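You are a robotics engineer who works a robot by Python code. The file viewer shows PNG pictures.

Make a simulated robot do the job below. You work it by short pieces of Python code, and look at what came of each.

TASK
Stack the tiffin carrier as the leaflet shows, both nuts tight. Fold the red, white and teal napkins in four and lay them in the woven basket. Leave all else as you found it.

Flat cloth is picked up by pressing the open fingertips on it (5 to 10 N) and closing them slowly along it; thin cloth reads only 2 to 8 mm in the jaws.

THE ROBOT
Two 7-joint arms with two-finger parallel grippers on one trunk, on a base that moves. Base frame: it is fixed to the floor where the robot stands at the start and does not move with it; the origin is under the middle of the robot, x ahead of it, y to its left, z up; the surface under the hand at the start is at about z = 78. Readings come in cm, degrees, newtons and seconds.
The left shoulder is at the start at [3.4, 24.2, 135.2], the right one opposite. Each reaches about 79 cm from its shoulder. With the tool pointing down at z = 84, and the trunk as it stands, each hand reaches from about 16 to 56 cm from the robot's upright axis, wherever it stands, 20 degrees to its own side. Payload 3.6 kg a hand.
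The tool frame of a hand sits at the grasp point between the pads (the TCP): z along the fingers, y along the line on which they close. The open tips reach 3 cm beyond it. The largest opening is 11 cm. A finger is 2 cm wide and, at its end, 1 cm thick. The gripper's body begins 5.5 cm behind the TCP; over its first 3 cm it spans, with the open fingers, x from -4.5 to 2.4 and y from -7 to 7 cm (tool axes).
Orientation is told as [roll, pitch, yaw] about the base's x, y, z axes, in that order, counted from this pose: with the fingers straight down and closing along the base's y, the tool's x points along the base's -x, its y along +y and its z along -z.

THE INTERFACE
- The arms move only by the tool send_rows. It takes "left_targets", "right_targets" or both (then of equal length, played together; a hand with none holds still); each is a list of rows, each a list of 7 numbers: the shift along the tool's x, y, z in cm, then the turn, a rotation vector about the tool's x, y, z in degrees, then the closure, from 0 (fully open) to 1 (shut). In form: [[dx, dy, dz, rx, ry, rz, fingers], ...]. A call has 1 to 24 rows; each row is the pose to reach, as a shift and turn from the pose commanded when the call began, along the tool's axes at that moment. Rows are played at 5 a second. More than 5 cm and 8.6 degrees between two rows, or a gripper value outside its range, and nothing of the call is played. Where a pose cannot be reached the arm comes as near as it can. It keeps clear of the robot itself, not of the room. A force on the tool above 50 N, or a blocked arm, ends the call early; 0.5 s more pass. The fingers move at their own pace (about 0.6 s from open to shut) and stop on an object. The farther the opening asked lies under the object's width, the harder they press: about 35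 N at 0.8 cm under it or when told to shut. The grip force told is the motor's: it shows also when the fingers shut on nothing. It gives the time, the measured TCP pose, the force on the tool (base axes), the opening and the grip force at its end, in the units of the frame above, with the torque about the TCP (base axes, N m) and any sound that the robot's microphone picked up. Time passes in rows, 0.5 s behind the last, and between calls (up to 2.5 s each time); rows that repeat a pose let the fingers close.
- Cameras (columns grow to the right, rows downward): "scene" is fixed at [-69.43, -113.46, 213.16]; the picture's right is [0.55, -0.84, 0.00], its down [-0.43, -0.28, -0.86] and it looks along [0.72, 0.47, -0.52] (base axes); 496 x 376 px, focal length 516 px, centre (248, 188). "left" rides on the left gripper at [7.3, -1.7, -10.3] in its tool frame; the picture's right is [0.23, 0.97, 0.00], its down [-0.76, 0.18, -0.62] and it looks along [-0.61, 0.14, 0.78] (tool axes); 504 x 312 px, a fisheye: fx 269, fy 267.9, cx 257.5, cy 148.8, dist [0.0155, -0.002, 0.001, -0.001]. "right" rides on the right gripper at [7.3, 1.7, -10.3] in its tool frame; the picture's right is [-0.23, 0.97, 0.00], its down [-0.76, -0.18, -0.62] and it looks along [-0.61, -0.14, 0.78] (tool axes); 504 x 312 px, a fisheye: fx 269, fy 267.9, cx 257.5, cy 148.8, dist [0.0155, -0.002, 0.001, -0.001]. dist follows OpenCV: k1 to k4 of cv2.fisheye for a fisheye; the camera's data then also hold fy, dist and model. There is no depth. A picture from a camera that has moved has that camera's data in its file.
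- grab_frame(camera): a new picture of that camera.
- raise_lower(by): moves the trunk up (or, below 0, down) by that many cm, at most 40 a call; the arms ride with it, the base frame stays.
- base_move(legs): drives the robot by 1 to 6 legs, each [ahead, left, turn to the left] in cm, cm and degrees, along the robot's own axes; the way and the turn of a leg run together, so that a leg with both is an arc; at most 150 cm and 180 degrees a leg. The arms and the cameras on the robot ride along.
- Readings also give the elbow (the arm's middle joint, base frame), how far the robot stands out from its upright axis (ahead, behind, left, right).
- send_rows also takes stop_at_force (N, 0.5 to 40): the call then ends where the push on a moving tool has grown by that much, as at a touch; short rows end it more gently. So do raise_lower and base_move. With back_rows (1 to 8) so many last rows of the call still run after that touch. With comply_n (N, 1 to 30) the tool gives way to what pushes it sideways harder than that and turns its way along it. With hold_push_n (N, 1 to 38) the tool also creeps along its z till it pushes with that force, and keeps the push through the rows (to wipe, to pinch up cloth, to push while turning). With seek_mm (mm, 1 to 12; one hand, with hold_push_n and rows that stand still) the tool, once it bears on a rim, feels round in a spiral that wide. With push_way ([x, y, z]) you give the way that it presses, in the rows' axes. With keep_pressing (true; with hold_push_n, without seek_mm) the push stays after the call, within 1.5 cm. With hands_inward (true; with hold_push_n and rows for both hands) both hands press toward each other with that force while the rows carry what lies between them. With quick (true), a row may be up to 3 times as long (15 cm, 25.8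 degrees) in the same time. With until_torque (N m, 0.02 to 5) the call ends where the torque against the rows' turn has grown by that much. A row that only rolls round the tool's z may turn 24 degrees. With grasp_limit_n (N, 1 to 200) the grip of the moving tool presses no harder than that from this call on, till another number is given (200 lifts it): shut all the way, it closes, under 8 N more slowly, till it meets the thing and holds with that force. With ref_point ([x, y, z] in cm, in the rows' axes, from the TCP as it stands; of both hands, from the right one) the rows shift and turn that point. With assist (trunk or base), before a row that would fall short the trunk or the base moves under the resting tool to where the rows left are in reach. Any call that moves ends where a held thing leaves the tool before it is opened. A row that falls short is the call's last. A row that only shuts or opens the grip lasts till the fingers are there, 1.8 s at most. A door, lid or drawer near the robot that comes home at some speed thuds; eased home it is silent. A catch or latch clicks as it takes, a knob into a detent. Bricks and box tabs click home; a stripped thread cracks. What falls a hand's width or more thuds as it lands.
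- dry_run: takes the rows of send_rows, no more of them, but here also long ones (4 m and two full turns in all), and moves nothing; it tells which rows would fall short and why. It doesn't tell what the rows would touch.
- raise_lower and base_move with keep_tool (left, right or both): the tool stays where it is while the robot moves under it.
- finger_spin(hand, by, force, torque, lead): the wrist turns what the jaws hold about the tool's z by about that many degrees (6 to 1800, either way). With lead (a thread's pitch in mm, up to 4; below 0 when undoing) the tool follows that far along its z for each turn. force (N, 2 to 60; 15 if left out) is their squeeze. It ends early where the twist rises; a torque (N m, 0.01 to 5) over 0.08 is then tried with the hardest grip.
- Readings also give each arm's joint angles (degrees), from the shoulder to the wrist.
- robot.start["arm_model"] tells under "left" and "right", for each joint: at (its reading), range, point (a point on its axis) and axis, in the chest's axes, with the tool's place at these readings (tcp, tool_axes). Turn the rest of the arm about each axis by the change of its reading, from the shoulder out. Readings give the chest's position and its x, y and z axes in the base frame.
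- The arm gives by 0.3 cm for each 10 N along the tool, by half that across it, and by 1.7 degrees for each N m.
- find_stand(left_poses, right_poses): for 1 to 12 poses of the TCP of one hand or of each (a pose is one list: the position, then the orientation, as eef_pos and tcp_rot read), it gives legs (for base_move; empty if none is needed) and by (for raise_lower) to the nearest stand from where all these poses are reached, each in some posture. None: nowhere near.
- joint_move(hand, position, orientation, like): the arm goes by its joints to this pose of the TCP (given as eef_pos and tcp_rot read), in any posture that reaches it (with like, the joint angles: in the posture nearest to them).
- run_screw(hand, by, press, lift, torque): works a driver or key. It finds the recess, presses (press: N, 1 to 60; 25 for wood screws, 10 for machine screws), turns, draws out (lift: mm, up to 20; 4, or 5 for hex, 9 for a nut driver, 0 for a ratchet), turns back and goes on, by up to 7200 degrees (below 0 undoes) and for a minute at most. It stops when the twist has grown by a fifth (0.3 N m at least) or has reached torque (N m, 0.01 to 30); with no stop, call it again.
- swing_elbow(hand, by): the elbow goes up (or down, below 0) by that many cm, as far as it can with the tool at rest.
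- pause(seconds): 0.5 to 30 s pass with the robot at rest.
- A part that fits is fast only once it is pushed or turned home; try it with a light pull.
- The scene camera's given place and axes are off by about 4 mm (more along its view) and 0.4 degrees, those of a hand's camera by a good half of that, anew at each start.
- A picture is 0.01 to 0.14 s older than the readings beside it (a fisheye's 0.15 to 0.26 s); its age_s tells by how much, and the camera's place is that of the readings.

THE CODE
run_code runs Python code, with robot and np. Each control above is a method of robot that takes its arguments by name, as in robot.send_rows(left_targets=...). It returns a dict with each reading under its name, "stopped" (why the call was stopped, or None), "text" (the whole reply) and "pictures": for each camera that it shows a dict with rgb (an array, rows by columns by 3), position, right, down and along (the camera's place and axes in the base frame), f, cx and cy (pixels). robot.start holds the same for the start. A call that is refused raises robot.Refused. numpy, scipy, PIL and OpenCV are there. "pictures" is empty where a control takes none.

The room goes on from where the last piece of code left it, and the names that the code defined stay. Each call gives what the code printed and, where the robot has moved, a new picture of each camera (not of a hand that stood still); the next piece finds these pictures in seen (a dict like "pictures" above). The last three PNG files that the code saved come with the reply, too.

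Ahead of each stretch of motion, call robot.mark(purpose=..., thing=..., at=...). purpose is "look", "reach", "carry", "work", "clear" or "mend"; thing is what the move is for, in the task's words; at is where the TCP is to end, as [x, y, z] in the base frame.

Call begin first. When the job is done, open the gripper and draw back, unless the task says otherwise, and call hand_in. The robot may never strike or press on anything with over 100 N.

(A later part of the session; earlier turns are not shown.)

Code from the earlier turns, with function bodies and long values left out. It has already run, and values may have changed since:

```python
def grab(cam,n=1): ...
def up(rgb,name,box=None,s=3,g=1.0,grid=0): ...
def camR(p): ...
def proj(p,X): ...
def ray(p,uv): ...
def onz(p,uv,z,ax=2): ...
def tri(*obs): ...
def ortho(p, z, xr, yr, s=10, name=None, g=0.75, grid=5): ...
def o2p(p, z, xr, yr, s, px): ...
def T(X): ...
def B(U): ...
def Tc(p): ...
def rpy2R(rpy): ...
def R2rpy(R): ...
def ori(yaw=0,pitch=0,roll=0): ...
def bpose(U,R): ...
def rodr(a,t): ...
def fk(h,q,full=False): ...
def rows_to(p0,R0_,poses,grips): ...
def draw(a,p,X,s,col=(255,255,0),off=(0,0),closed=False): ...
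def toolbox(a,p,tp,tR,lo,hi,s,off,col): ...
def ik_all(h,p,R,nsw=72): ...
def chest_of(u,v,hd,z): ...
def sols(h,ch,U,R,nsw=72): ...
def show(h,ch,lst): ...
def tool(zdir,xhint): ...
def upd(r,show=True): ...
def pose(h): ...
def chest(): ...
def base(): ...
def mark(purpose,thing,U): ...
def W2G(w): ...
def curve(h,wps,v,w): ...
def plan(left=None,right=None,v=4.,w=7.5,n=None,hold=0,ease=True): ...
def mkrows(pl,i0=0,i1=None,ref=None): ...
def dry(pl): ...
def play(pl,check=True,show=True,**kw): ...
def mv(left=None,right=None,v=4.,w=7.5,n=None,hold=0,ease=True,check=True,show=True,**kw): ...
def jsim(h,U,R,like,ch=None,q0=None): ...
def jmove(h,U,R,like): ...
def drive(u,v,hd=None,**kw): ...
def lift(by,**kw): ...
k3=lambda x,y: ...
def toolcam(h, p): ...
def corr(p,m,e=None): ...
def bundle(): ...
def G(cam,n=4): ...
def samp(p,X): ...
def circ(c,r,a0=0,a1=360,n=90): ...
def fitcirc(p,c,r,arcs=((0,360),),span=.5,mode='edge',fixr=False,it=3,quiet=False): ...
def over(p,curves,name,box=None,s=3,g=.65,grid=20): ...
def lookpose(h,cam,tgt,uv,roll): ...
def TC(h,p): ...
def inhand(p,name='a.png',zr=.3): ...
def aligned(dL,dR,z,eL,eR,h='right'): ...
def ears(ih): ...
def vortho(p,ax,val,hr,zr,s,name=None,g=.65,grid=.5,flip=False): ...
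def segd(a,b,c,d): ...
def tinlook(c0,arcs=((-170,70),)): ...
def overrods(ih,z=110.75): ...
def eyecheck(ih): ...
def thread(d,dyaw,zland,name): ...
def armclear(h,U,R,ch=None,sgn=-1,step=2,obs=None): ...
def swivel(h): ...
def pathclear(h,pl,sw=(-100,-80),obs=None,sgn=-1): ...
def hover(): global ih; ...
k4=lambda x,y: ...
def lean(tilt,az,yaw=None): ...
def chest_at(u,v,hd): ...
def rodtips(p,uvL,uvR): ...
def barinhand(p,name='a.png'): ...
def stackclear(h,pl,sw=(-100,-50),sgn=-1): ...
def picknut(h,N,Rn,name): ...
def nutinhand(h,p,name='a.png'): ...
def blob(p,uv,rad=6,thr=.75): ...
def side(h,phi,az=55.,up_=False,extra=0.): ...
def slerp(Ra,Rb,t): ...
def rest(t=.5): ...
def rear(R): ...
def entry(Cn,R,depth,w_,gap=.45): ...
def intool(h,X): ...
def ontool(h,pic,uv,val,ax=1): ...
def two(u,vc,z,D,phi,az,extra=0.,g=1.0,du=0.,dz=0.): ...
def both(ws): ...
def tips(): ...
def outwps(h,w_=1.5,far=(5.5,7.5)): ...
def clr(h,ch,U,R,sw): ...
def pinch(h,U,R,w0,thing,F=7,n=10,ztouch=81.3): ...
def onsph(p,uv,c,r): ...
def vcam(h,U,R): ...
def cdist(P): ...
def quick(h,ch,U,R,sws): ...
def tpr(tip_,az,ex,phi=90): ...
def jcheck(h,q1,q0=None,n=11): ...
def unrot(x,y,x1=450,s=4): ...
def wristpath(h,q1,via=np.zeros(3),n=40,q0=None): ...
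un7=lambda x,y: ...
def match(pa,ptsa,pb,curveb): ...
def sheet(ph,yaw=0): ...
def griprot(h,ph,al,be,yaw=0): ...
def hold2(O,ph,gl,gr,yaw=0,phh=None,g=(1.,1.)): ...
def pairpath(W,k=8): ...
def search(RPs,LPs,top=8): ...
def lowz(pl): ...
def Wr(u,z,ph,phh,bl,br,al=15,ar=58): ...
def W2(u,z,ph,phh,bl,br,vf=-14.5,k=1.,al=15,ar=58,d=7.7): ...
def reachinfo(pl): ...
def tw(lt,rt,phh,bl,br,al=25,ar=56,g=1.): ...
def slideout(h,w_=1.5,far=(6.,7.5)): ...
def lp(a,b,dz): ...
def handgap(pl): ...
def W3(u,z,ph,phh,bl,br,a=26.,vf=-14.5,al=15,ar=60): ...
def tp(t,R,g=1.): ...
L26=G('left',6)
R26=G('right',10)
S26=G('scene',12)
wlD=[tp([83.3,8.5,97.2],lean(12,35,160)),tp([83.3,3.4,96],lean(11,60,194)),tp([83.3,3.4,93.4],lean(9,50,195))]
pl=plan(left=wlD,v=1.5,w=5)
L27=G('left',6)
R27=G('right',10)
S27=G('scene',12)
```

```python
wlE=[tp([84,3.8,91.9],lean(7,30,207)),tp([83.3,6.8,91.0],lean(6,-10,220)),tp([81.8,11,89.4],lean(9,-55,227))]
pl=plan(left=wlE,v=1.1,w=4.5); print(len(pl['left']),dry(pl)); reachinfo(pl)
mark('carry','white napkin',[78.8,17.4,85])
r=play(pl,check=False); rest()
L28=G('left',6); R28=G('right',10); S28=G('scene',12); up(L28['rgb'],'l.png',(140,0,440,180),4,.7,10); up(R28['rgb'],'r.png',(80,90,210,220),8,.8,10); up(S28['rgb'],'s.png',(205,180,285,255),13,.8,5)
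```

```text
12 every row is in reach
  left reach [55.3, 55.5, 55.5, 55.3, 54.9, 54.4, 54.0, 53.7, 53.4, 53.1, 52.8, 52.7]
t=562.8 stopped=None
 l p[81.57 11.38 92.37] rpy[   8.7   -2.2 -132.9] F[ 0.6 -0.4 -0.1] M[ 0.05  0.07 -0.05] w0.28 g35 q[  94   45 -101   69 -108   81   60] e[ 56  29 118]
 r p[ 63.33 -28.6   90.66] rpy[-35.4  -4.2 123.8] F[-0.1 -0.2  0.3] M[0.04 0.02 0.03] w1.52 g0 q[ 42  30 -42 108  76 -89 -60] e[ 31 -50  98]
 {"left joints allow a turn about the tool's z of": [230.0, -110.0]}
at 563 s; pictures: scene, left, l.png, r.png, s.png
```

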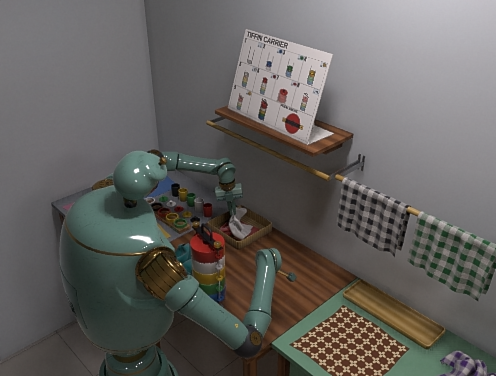

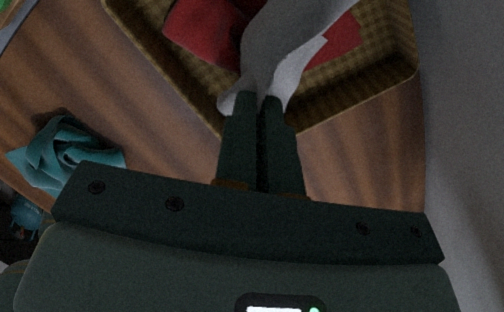

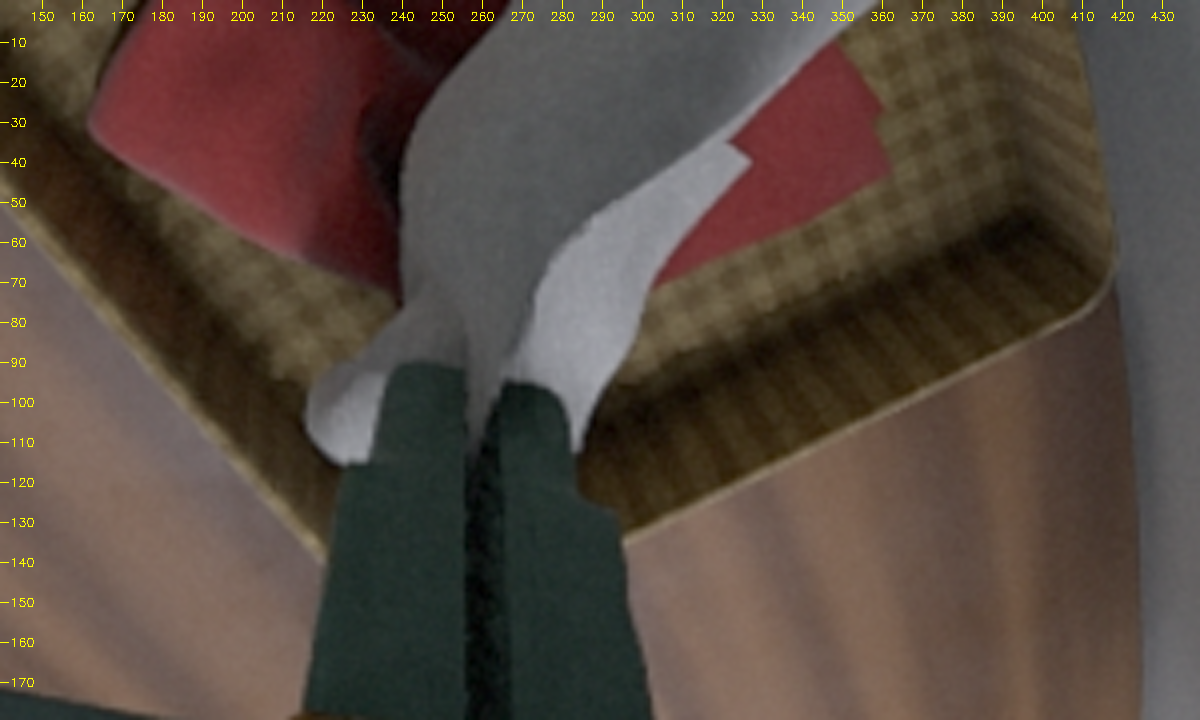

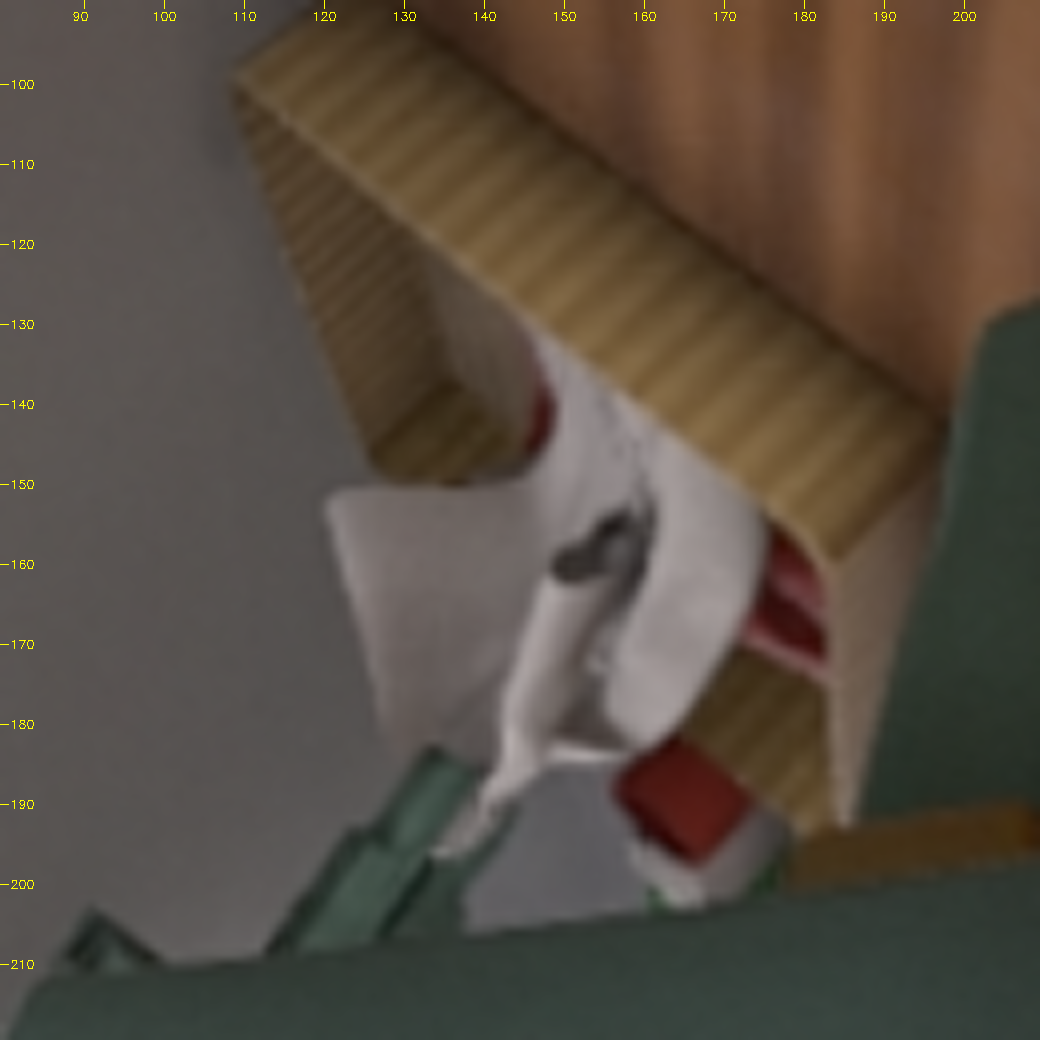

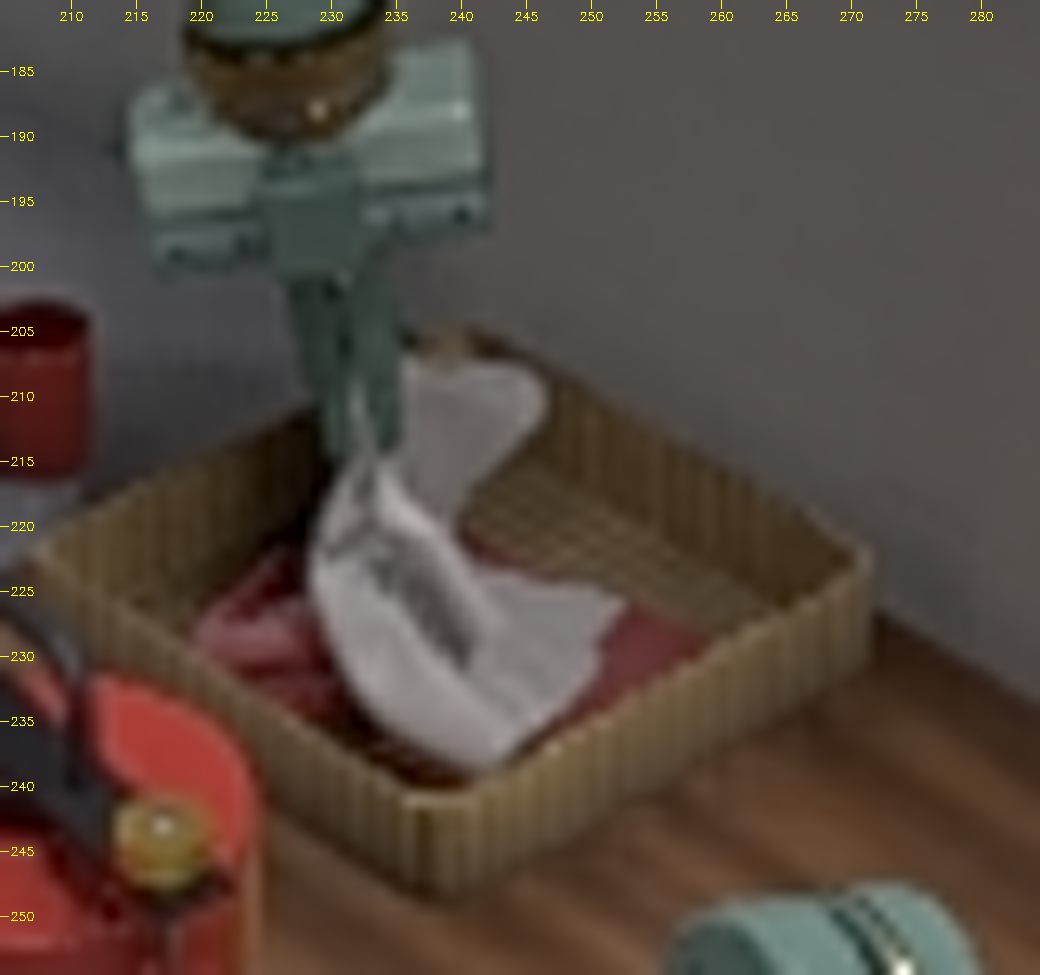

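```python
wlF=[tp([80.3,14.6,87.0],lean(13,-68,222)),tp([79.1,16.8,84.2],lean(17,-76,214)),tp([78.7,17.6,82.3],lean(19,-80,209))]
pl=plan(left=wlF,v=1.0,w=4); print(len(pl['left']),dry(pl)); lowz(pl)
mark('carry','white napkin',wlF[-1][0])
r=play(pl,check=False); rest()
L29=G('left',6); R29=G('right',10); S29=G('scene',12); up(L29['rgb'],'l.png',(140,0,440,180),4,.7,10); up(R29['rgb'],'r.png',(100,100,210,220),8,.8,10); up(S29['rgb'],'s.png',(200,185,280,255),13,.8,5)
```

```text
12 every row is in reach
  left lowest body z [96.4, 95.8, 95.2, 94.5, 93.8, 93.0, 92.2, 91.3, 90.4, 89.4, 88.4, 87.9]
t=566.1 stopped=None
 l p[78.54 18.62 85.19] rpy[  18.2   -6.  -152. ] F[ 0.6 -0.4 -0.1] M[ 0.06  0.11 -0.03] w0.28 g35 q[ 81  55 -95  67 -93  69  27] e[ 52  34 114]
 r p[ 63.31 -28.59  90.68] rpy[-35.4  -4.2 123.8] F[ 0.4 -0.2  0.2] M[0.03 0.04 0.05] w1.52 g0 q[ 42  30 -42 108  76 -89 -60] e[ 31 -50  98]
 {"left joints allow a turn about the tool's z of": [200.0, -140.0]}
at 567 s; pictures: scene, left, l.png, r.png, s.png
```

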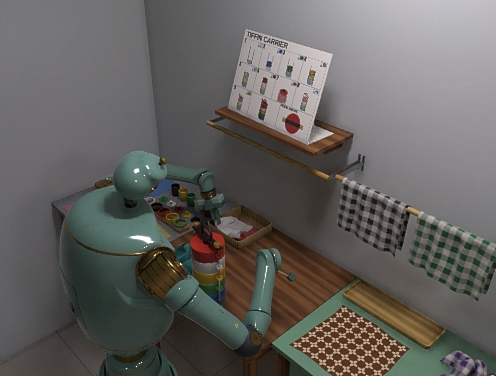

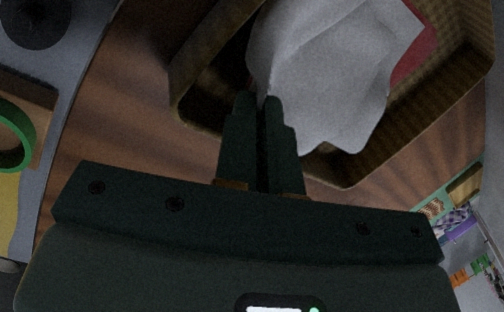

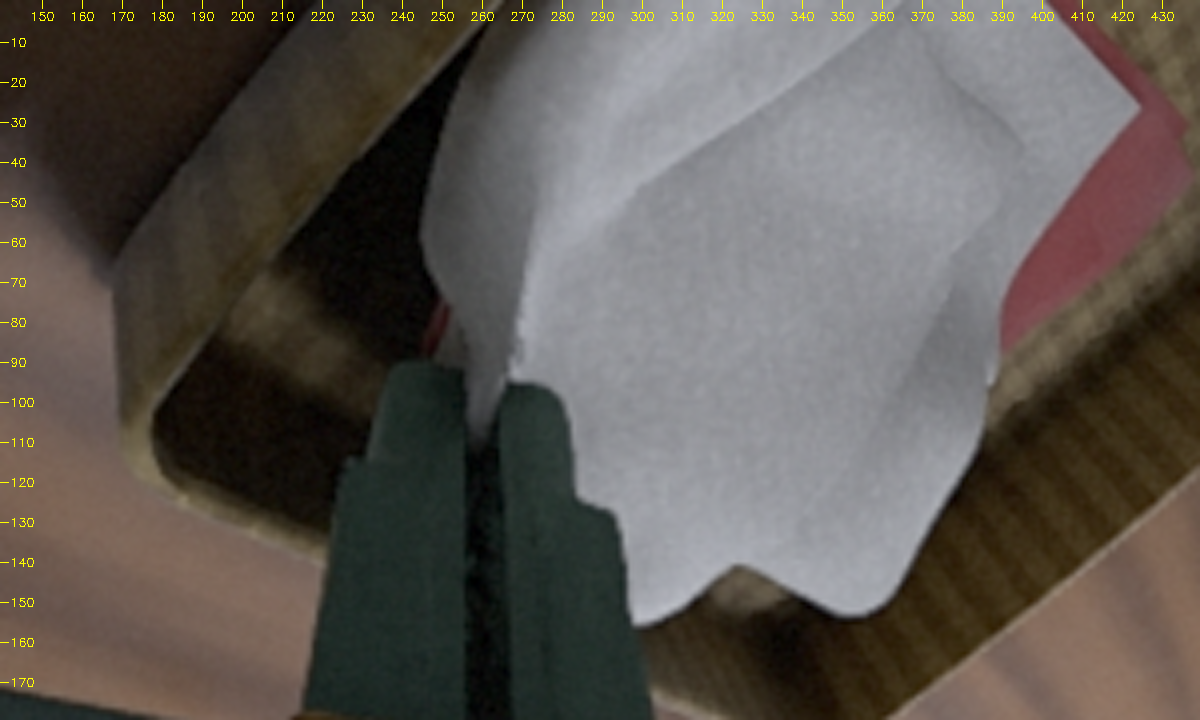

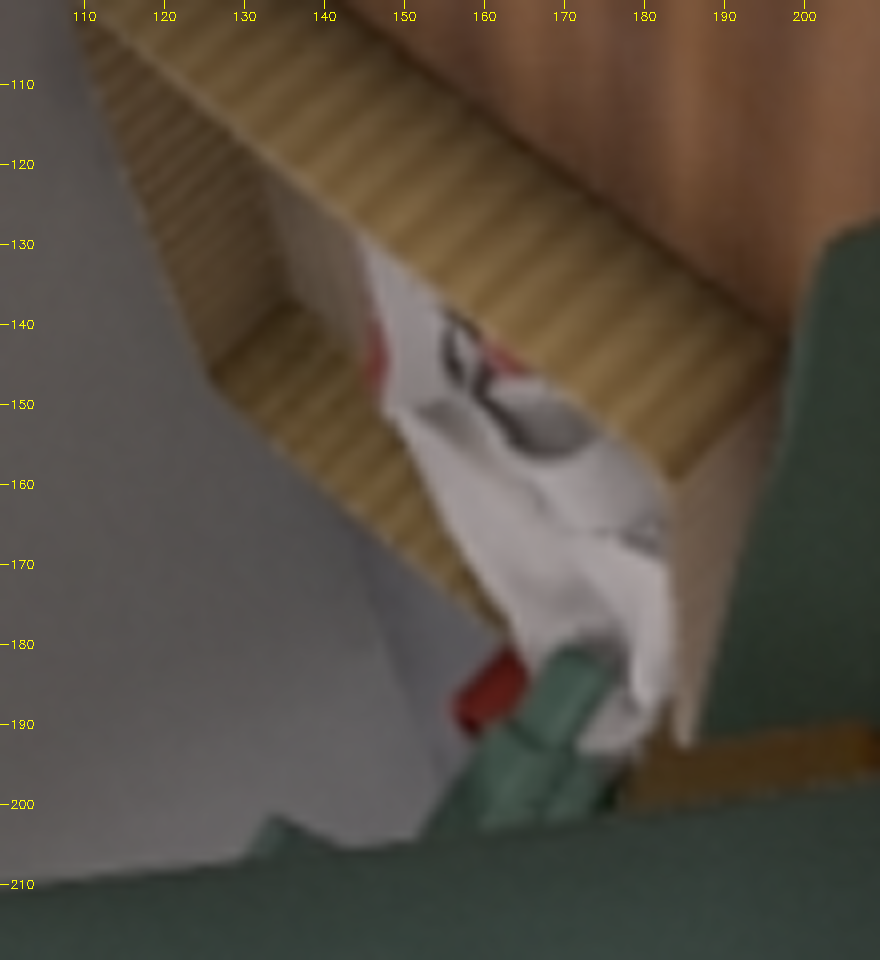

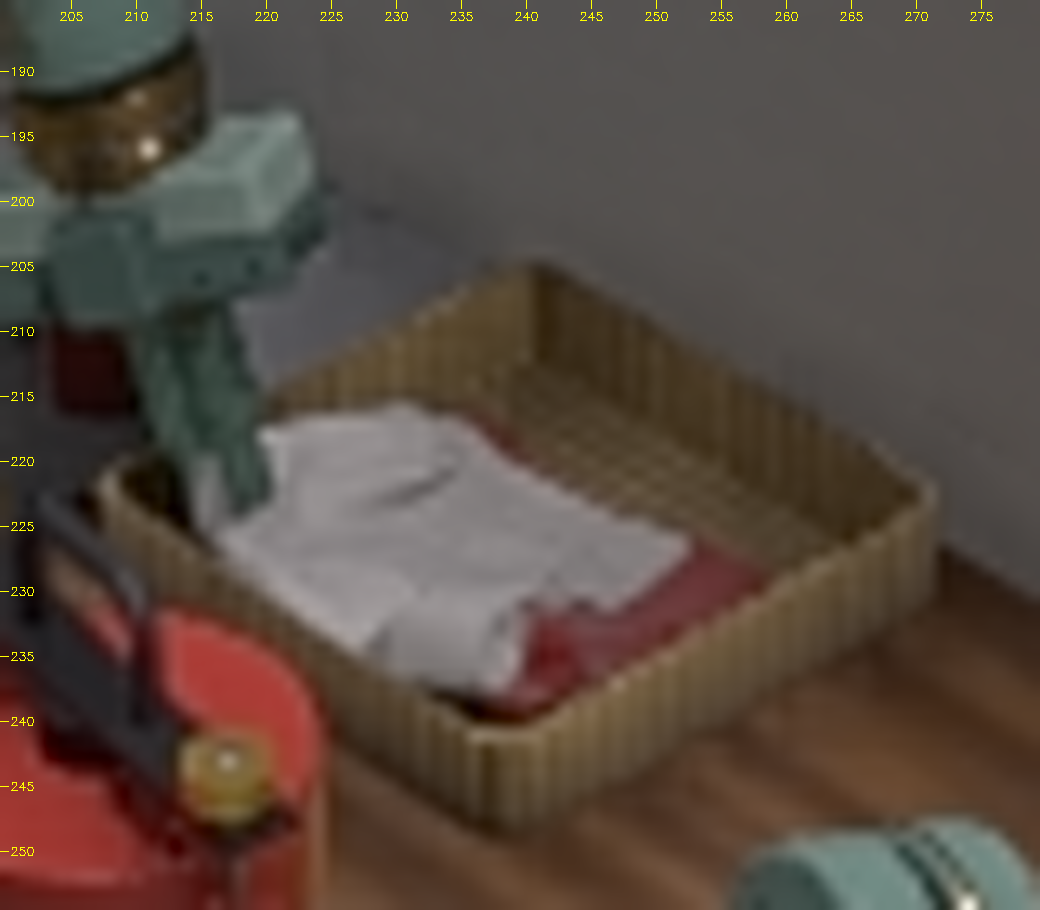

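```python
R_=lean(20,-80,207)
mark('carry','white napkin',[78.6,18,84.5])
r=mv(left=[tp([78.9,17.2,81.5],R_)],n=2,check=False,show=False)
mark('clear','white napkin',[77,14,98])
p,R=pose('left')
r=mv(left=[(p+[0,-.1,.1],R,W2G(1.8))],n=2,hold=1,check=False,show=False)
r=mv(left=[(p+[0,.9,3],R,W2G(2.0)),([77.5,16.5,93],lean(12,-60,195),W2G(3.)),([77,14,99],lean(12,-20,180),W2G(3.5))],v=2.8); rest()
L30=G('left',8); R30=G('right',8); S30=G('scene',12); up(L30['rgb'],'l.png',None,2.5,.7,20); ortho(L30,80.5,(70,100),(-4,26),30,'r.png',.7,2); up(S30['rgb'],'s.png',(200,185,280,255),13,.8,5)
```

```text
t=575.3 stopped=None
 l p[76.99 14.   99.01] rpy[   4.2   11.  -179.6] F[ 0.4 -0.7 -0.4] M[0.09 0.03 0.  ] w3.44 g0 q[ 104   58 -103   93 -117   85   24] e[ 52  34 122]
 r p[ 63.34 -28.58  90.64] rpy[-35.4  -4.2 123.8] F[ 0.2 -0.4  0.2] M[0.06 0.02 0.05] w1.52 g0 q[ 42  30 -42 108  75 -89 -60] e[ 31 -50  98]
 {"left joints allow a turn about the tool's z of": [200.0, -150.0]}
at 576 s; pictures: scene, left, l.png, r.png, s.png
```

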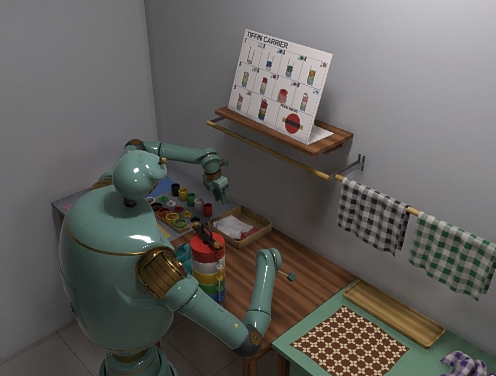

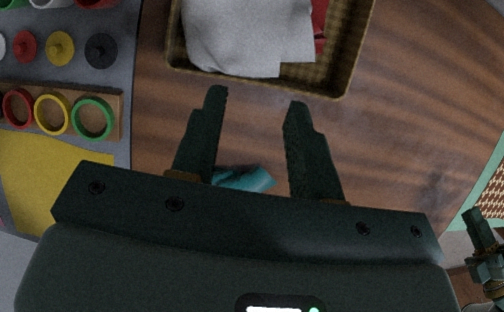

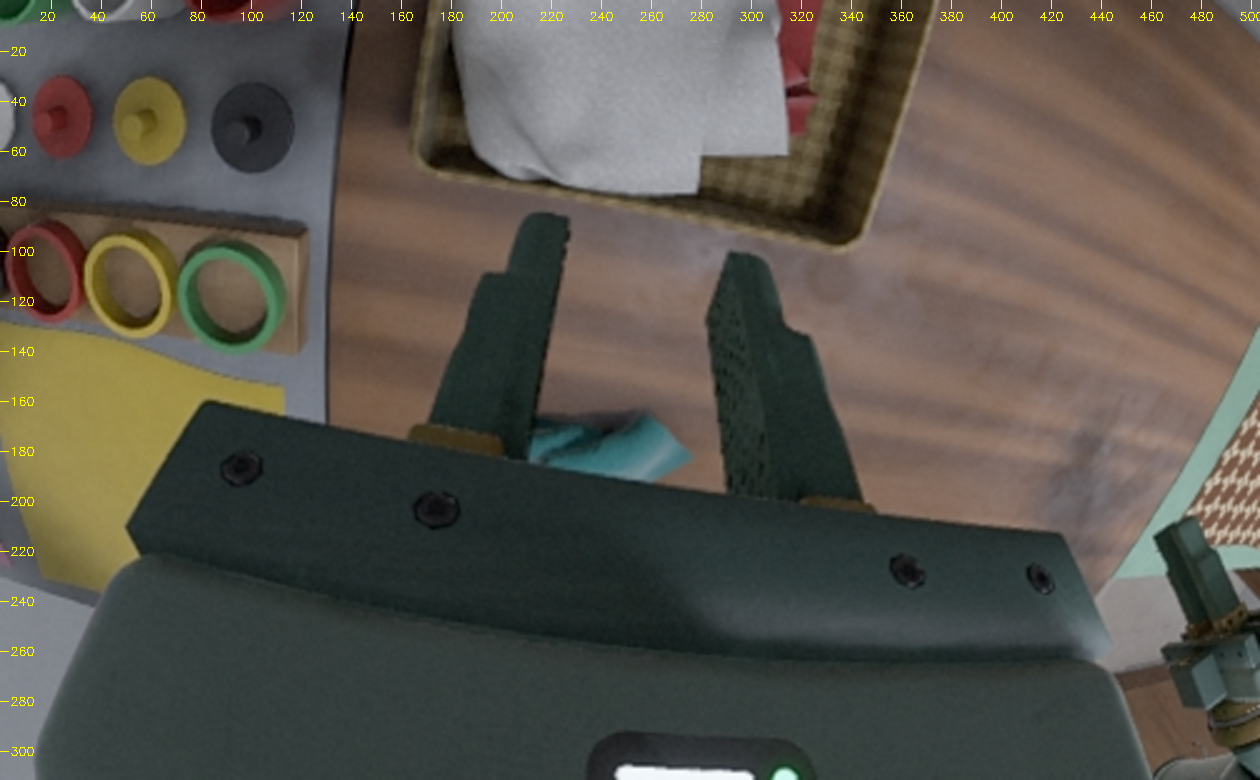

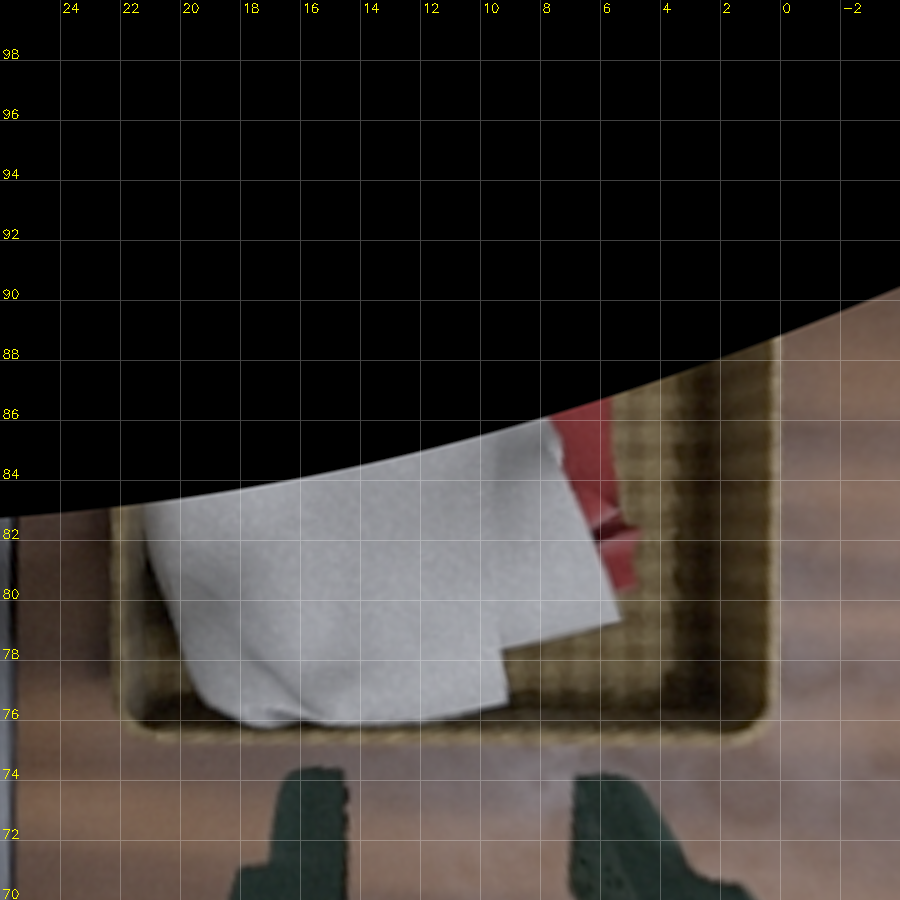

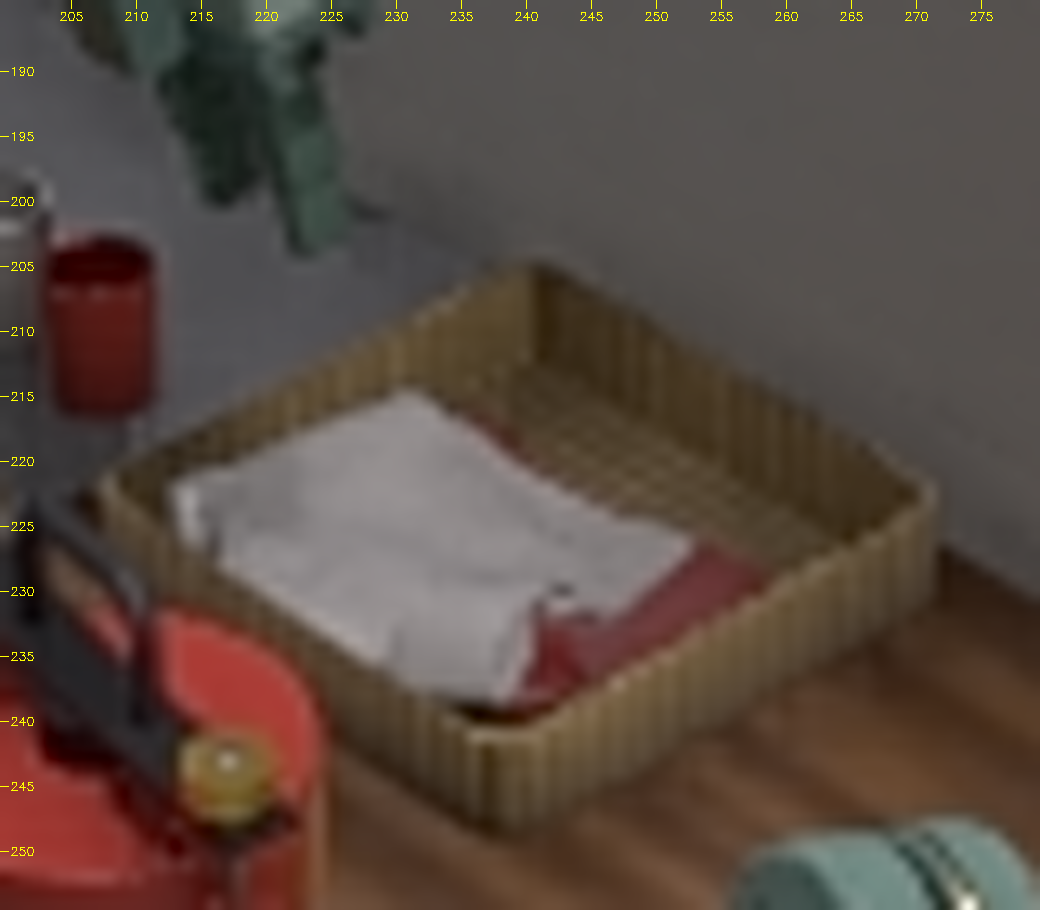

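```python
print('bottom corners',onz(L29,(424,26),79.6).round(1),onz(S30,(252.8,226.3),79.6).round(1),tri((L29,(424,26)),(S30,(252.8,226.3))))
print('top corners',[onz(L29,(393,44),z).round(1) for z in(80,80.5,81)])
print('top fold end',tri((L30,(279,77)),(S30,(229.5,236.5))),[onz(L30,(279,77),z).round(1) for z in(79.5,80.5,81.5)],'bottom',tri((L30,(315,61)),(S30,(238.5,238.7))))
up(L29['rgb'],'l.png',(300,0,450,160),7,1.0,10); up(G('scene',24)['rgb'],'s.png',(208,205,262,245),20,1.2,5); up(L30['rgb'],'r.png',(170,0,340,100),7,1.0,10)
```

```text
bottom corners [91.2  9.5 79.6] [90.2  7.7 79.6] (array([91.38,  8.67, 78.74]), [[-2.8, 0.3], [0.4, -0.4]])
top corners [array([87.9, 10.9, 80. ]), array([87.7, 11.5, 80.5]), array([87.6, 12.1, 81. ])]
top fold end (array([76.79,  8.74, 80.3 ]), [[2.1, -1.5], [-0.7, 0.0]]) [array([76.4,  8.7, 79.5]), array([76.6,  9. , 80.5]), array([76.8,  9.2, 81.5])] bottom (array([79.26,  5.12, 79.83]), [[-0.7, 0.5], [0.2, -0.0]])
at 576 s; pictures: l.png, s.png, r.png
```

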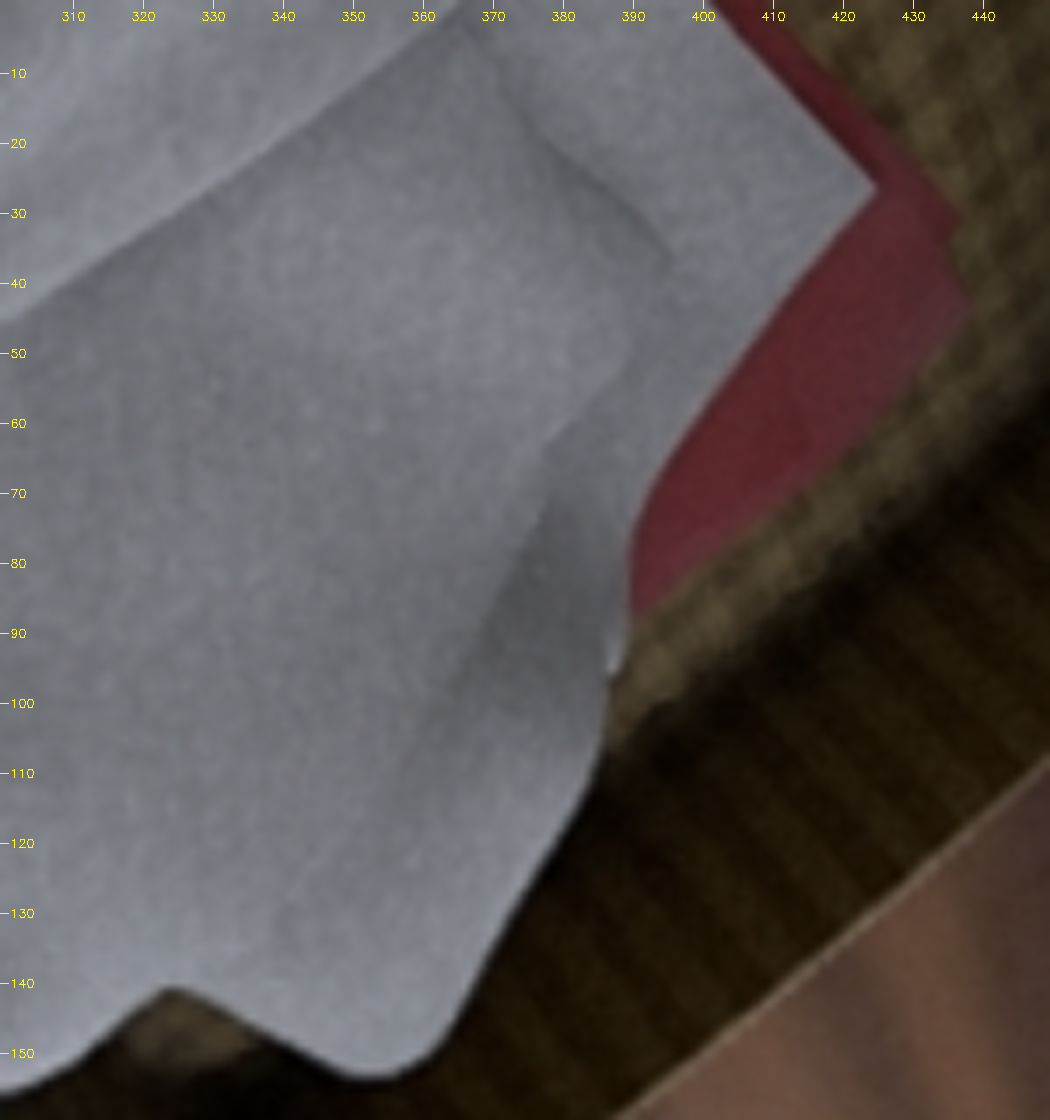

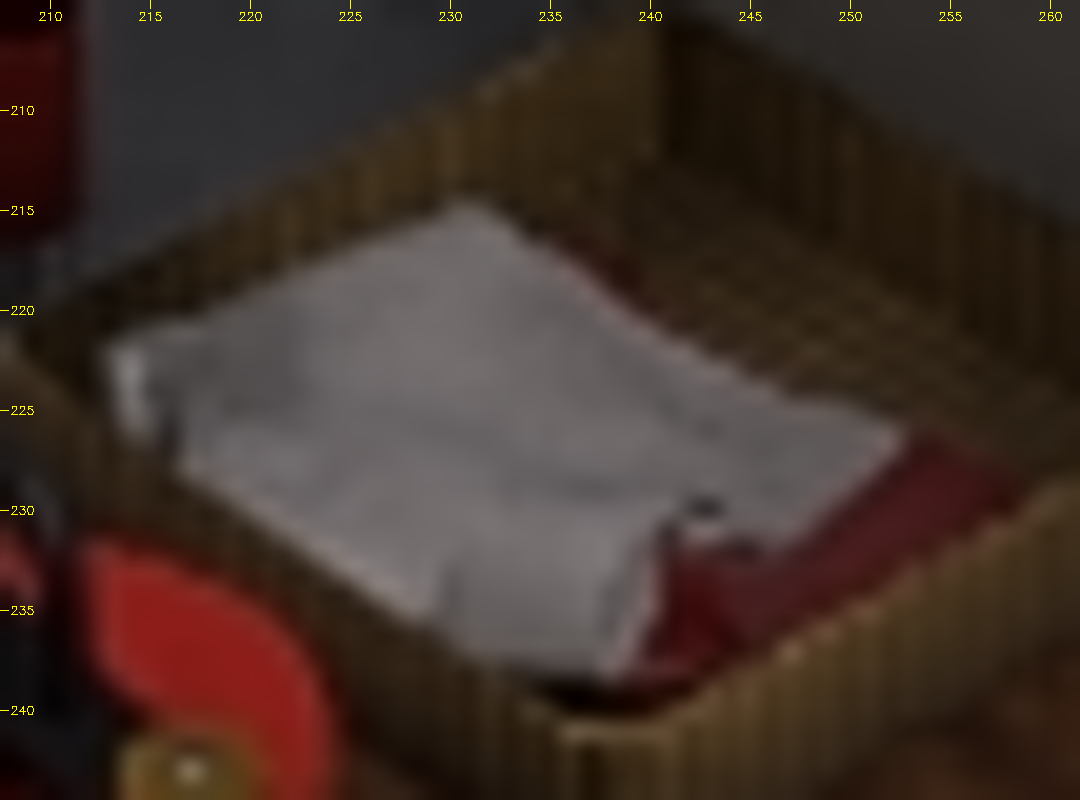

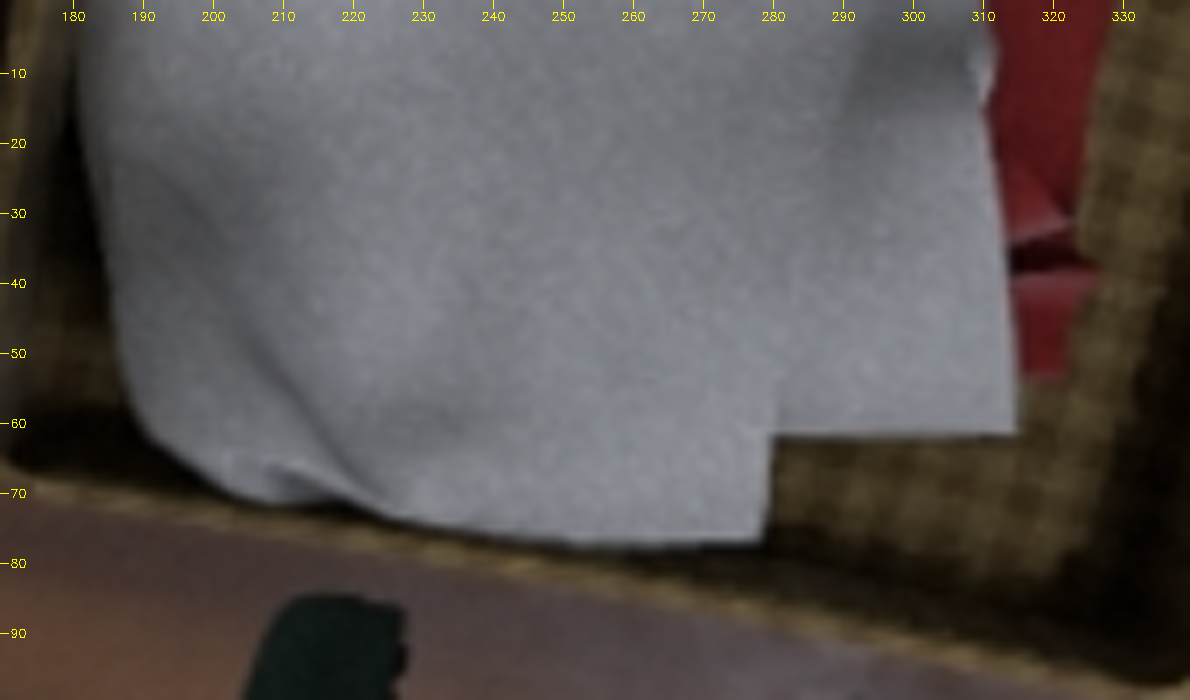

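```python
Rq_=ori(183)
mark('mend','white napkin',[77.9,9.9,82.3])
r=mv(left=[tp([78.2,10.0,84.6],Rq_,W2G(3.2))],v=3,w=6)
L31=G('left',10); up(L31['rgb'],'l.png',(130,0,400,170),4.5,.9,10); ortho(L31,80.2,(73,93),(1,23),40,'r.png',.9,1)
print('top fold end',[onz(L30,(279,77),z).round(1) for z in(80.3,)])
```

```text
t=577.3 stopped=None
 l p[78.21 10.01 87.57] rpy[  -0.1    0.1 -177.1] F[ 0.4 -0.2 -0.1] M[ 0.03  0.07 -0.01] w3.14 g0 q[  91   41 -105   71 -113   83   23] e[ 56  27 116]
 r p[ 63.33 -28.59  90.68] rpy[-35.4  -4.2 123.8] F[ 0.3 -0.2  0.2] M[0.03 0.04 0.05] w1.52 g0 q[ 42  30 -42 108  75 -89 -60] e[ 31 -50  98]
 {"left joints allow a turn about the tool's z of": [190.0, -170.0]}
top fold end [array([76.6,  8.9, 80.3])]
at 577 s; pictures: scene, left, l.png, r.png
```

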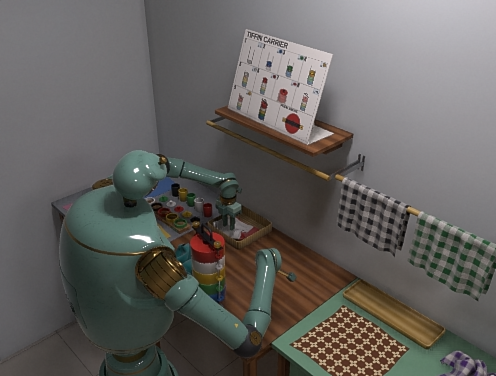

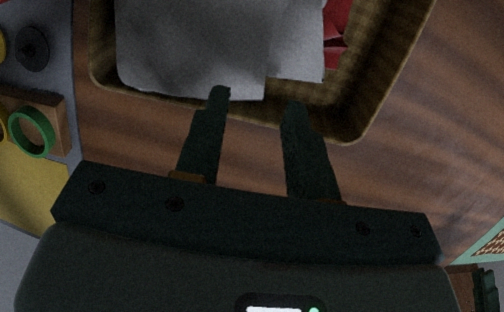

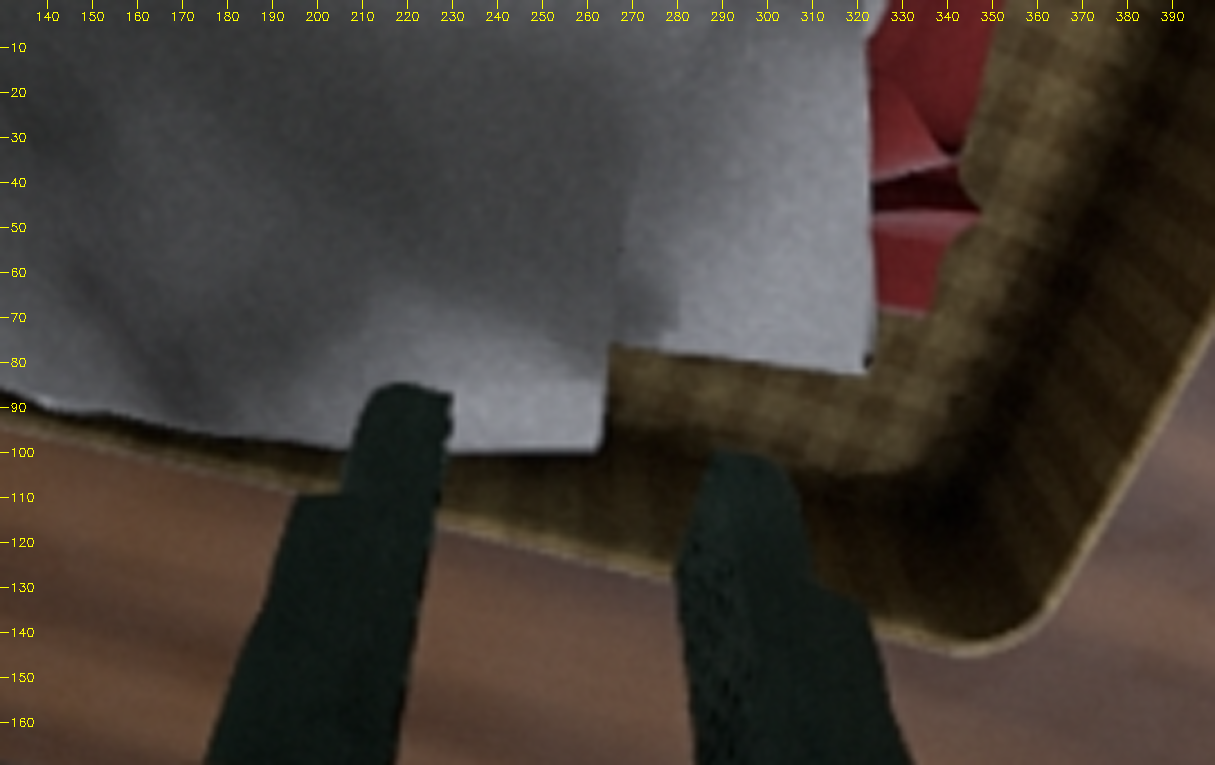

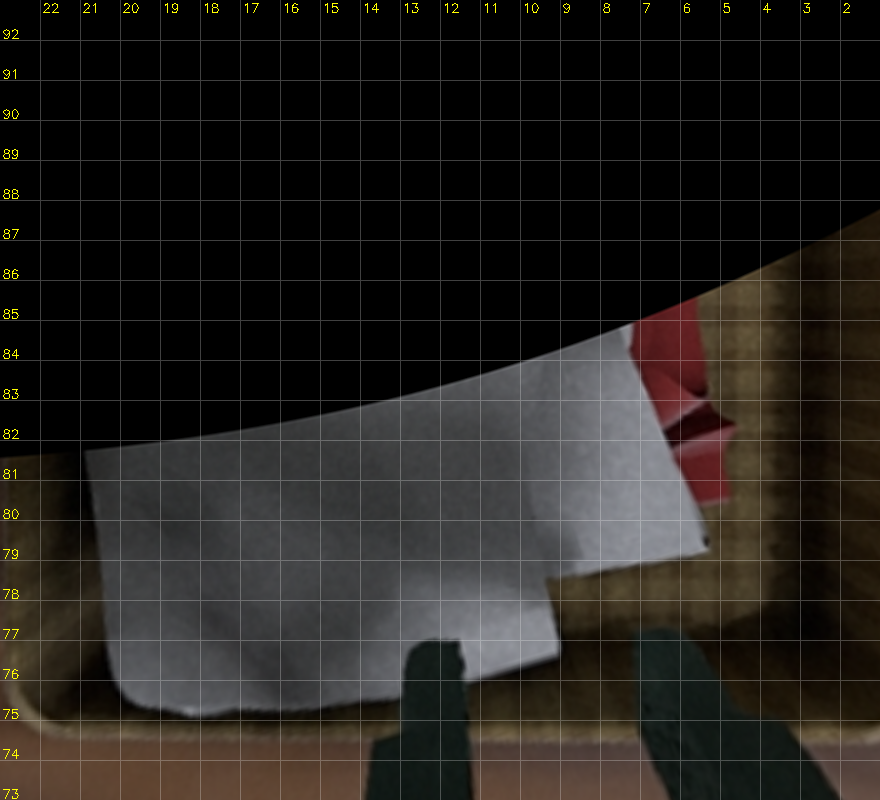

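```python
print('top',tri((L30,(279,77)),(L31,(263,100))),'bottom',tri((L30,(315,61)),(L31,(322.5,82.5))))
print('bottom edge at crossing',[onz(L31,(265,76),z).round(1) for z in(79.5,80)])
print('rim inner',[onz(L31,p,82.5).round(2) for p in[(230,112),(270,122)]],'outer',[onz(L31,p,82.5).round(2) for p in[(230,116),(270,126)]],'floor edge',[onz(L31,p,78.5).round(2) for p in[(270,94),(320,104)]])
print('top fold edge'); match(L30,[(262,77),(245,76)],L31,[(263,100),(230,100),(205,99),(175,96),(140,89)])
print('hem',[onz(L31,p,z).round(1) for p,z in[((265,76),80.5),((268,50),81),((272,20),81.5)]])
```

```text
top (array([76.51,  8.89, 79.99]), [[-0.2, -0.1], [0.3, 0.2]]) bottom (array([79.41,  5.38, 80.6 ]), [[-0.3, -0.1], [0.4, 0.2]])
bottom edge at crossing [array([78.2,  9.3, 79.5]), array([78.4,  9.3, 80. ])]
rim inner [array([76.33, 11.19, 82.5 ]), array([76.3 ,  8.41, 82.5 ])] outer [array([76.03, 11.12, 82.5 ]), array([75.99,  8.31, 82.5 ])] floor edge [array([76.45,  8.29, 78.5 ]), array([76.79,  4.03, 78.5 ])]
top fold edge
[262  77] [76.19 10.9  80.4 ] 0.0 [236. 100.]
[245  76] [76.08 12.91 81.04] 0.2 [207.  99.]
hem [array([78.6,  9.4, 80.5]), array([80.7,  9.8, 81. ]), array([82.7, 10.2, 81.5])]
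at 577 s; pictures: none, as the robot has not moved
```

```python
Rq_=ori(181)
mark('mend','white napkin',[77.7,9.9,82.0])
r=mv(left=[([77.7,9.9,85.8],Rq_,W2G(3.1)),([77.7,9.9,82.05],Rq_,W2G(3.1))],v=1.0,check=False,stop_at_force=3)
L32=G('left',6)
if not r['stopped']:
    r=mv(left=[([77.7,11.25,82.05],Rq_,1.)],n=6,ease=False,hold=2,check=False)
L33=G('left',6); up(L32['rgb'],'r.png',(160,0,400,170),4.5,.8,10); up(L33['rgb'],'l.png',(160,0,400,170),4.5,.8,10)
```

```text
t=580.2 stopped=stopped in row 7 (left hand): the force on the tool changed by as much as was asked; the commanded pose now lies on the row's line, as far along as the tool got
 l p[77.74  9.84 82.68] rpy[  -0.4    0.1 -178.7] F[0.1 0.  0.1] M[-0.02  0.01 -0.02] w3.35 g0 q[  85   38 -104   67 -113   78   22] e[ 56  25 114]
 r p[ 63.31 -28.6   90.67] rpy[-35.4  -4.2 123.8] F[ 0.2 -0.3  0.1] M[0.03 0.02 0.04] w1.52 g0 q[ 42  30 -42 108  75 -89 -60] e[ 31 -50  98]
 {"left joints allow a turn about the tool's z of": [190.0, -170.0], 'stopped in row 7 (left hand)': "the force on the tool changed by as much as was asked; the commanded pose now lies on the row's line, as far along as the tool got"}
at 580 s; pictures: scene, left, r.png, l.png
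```

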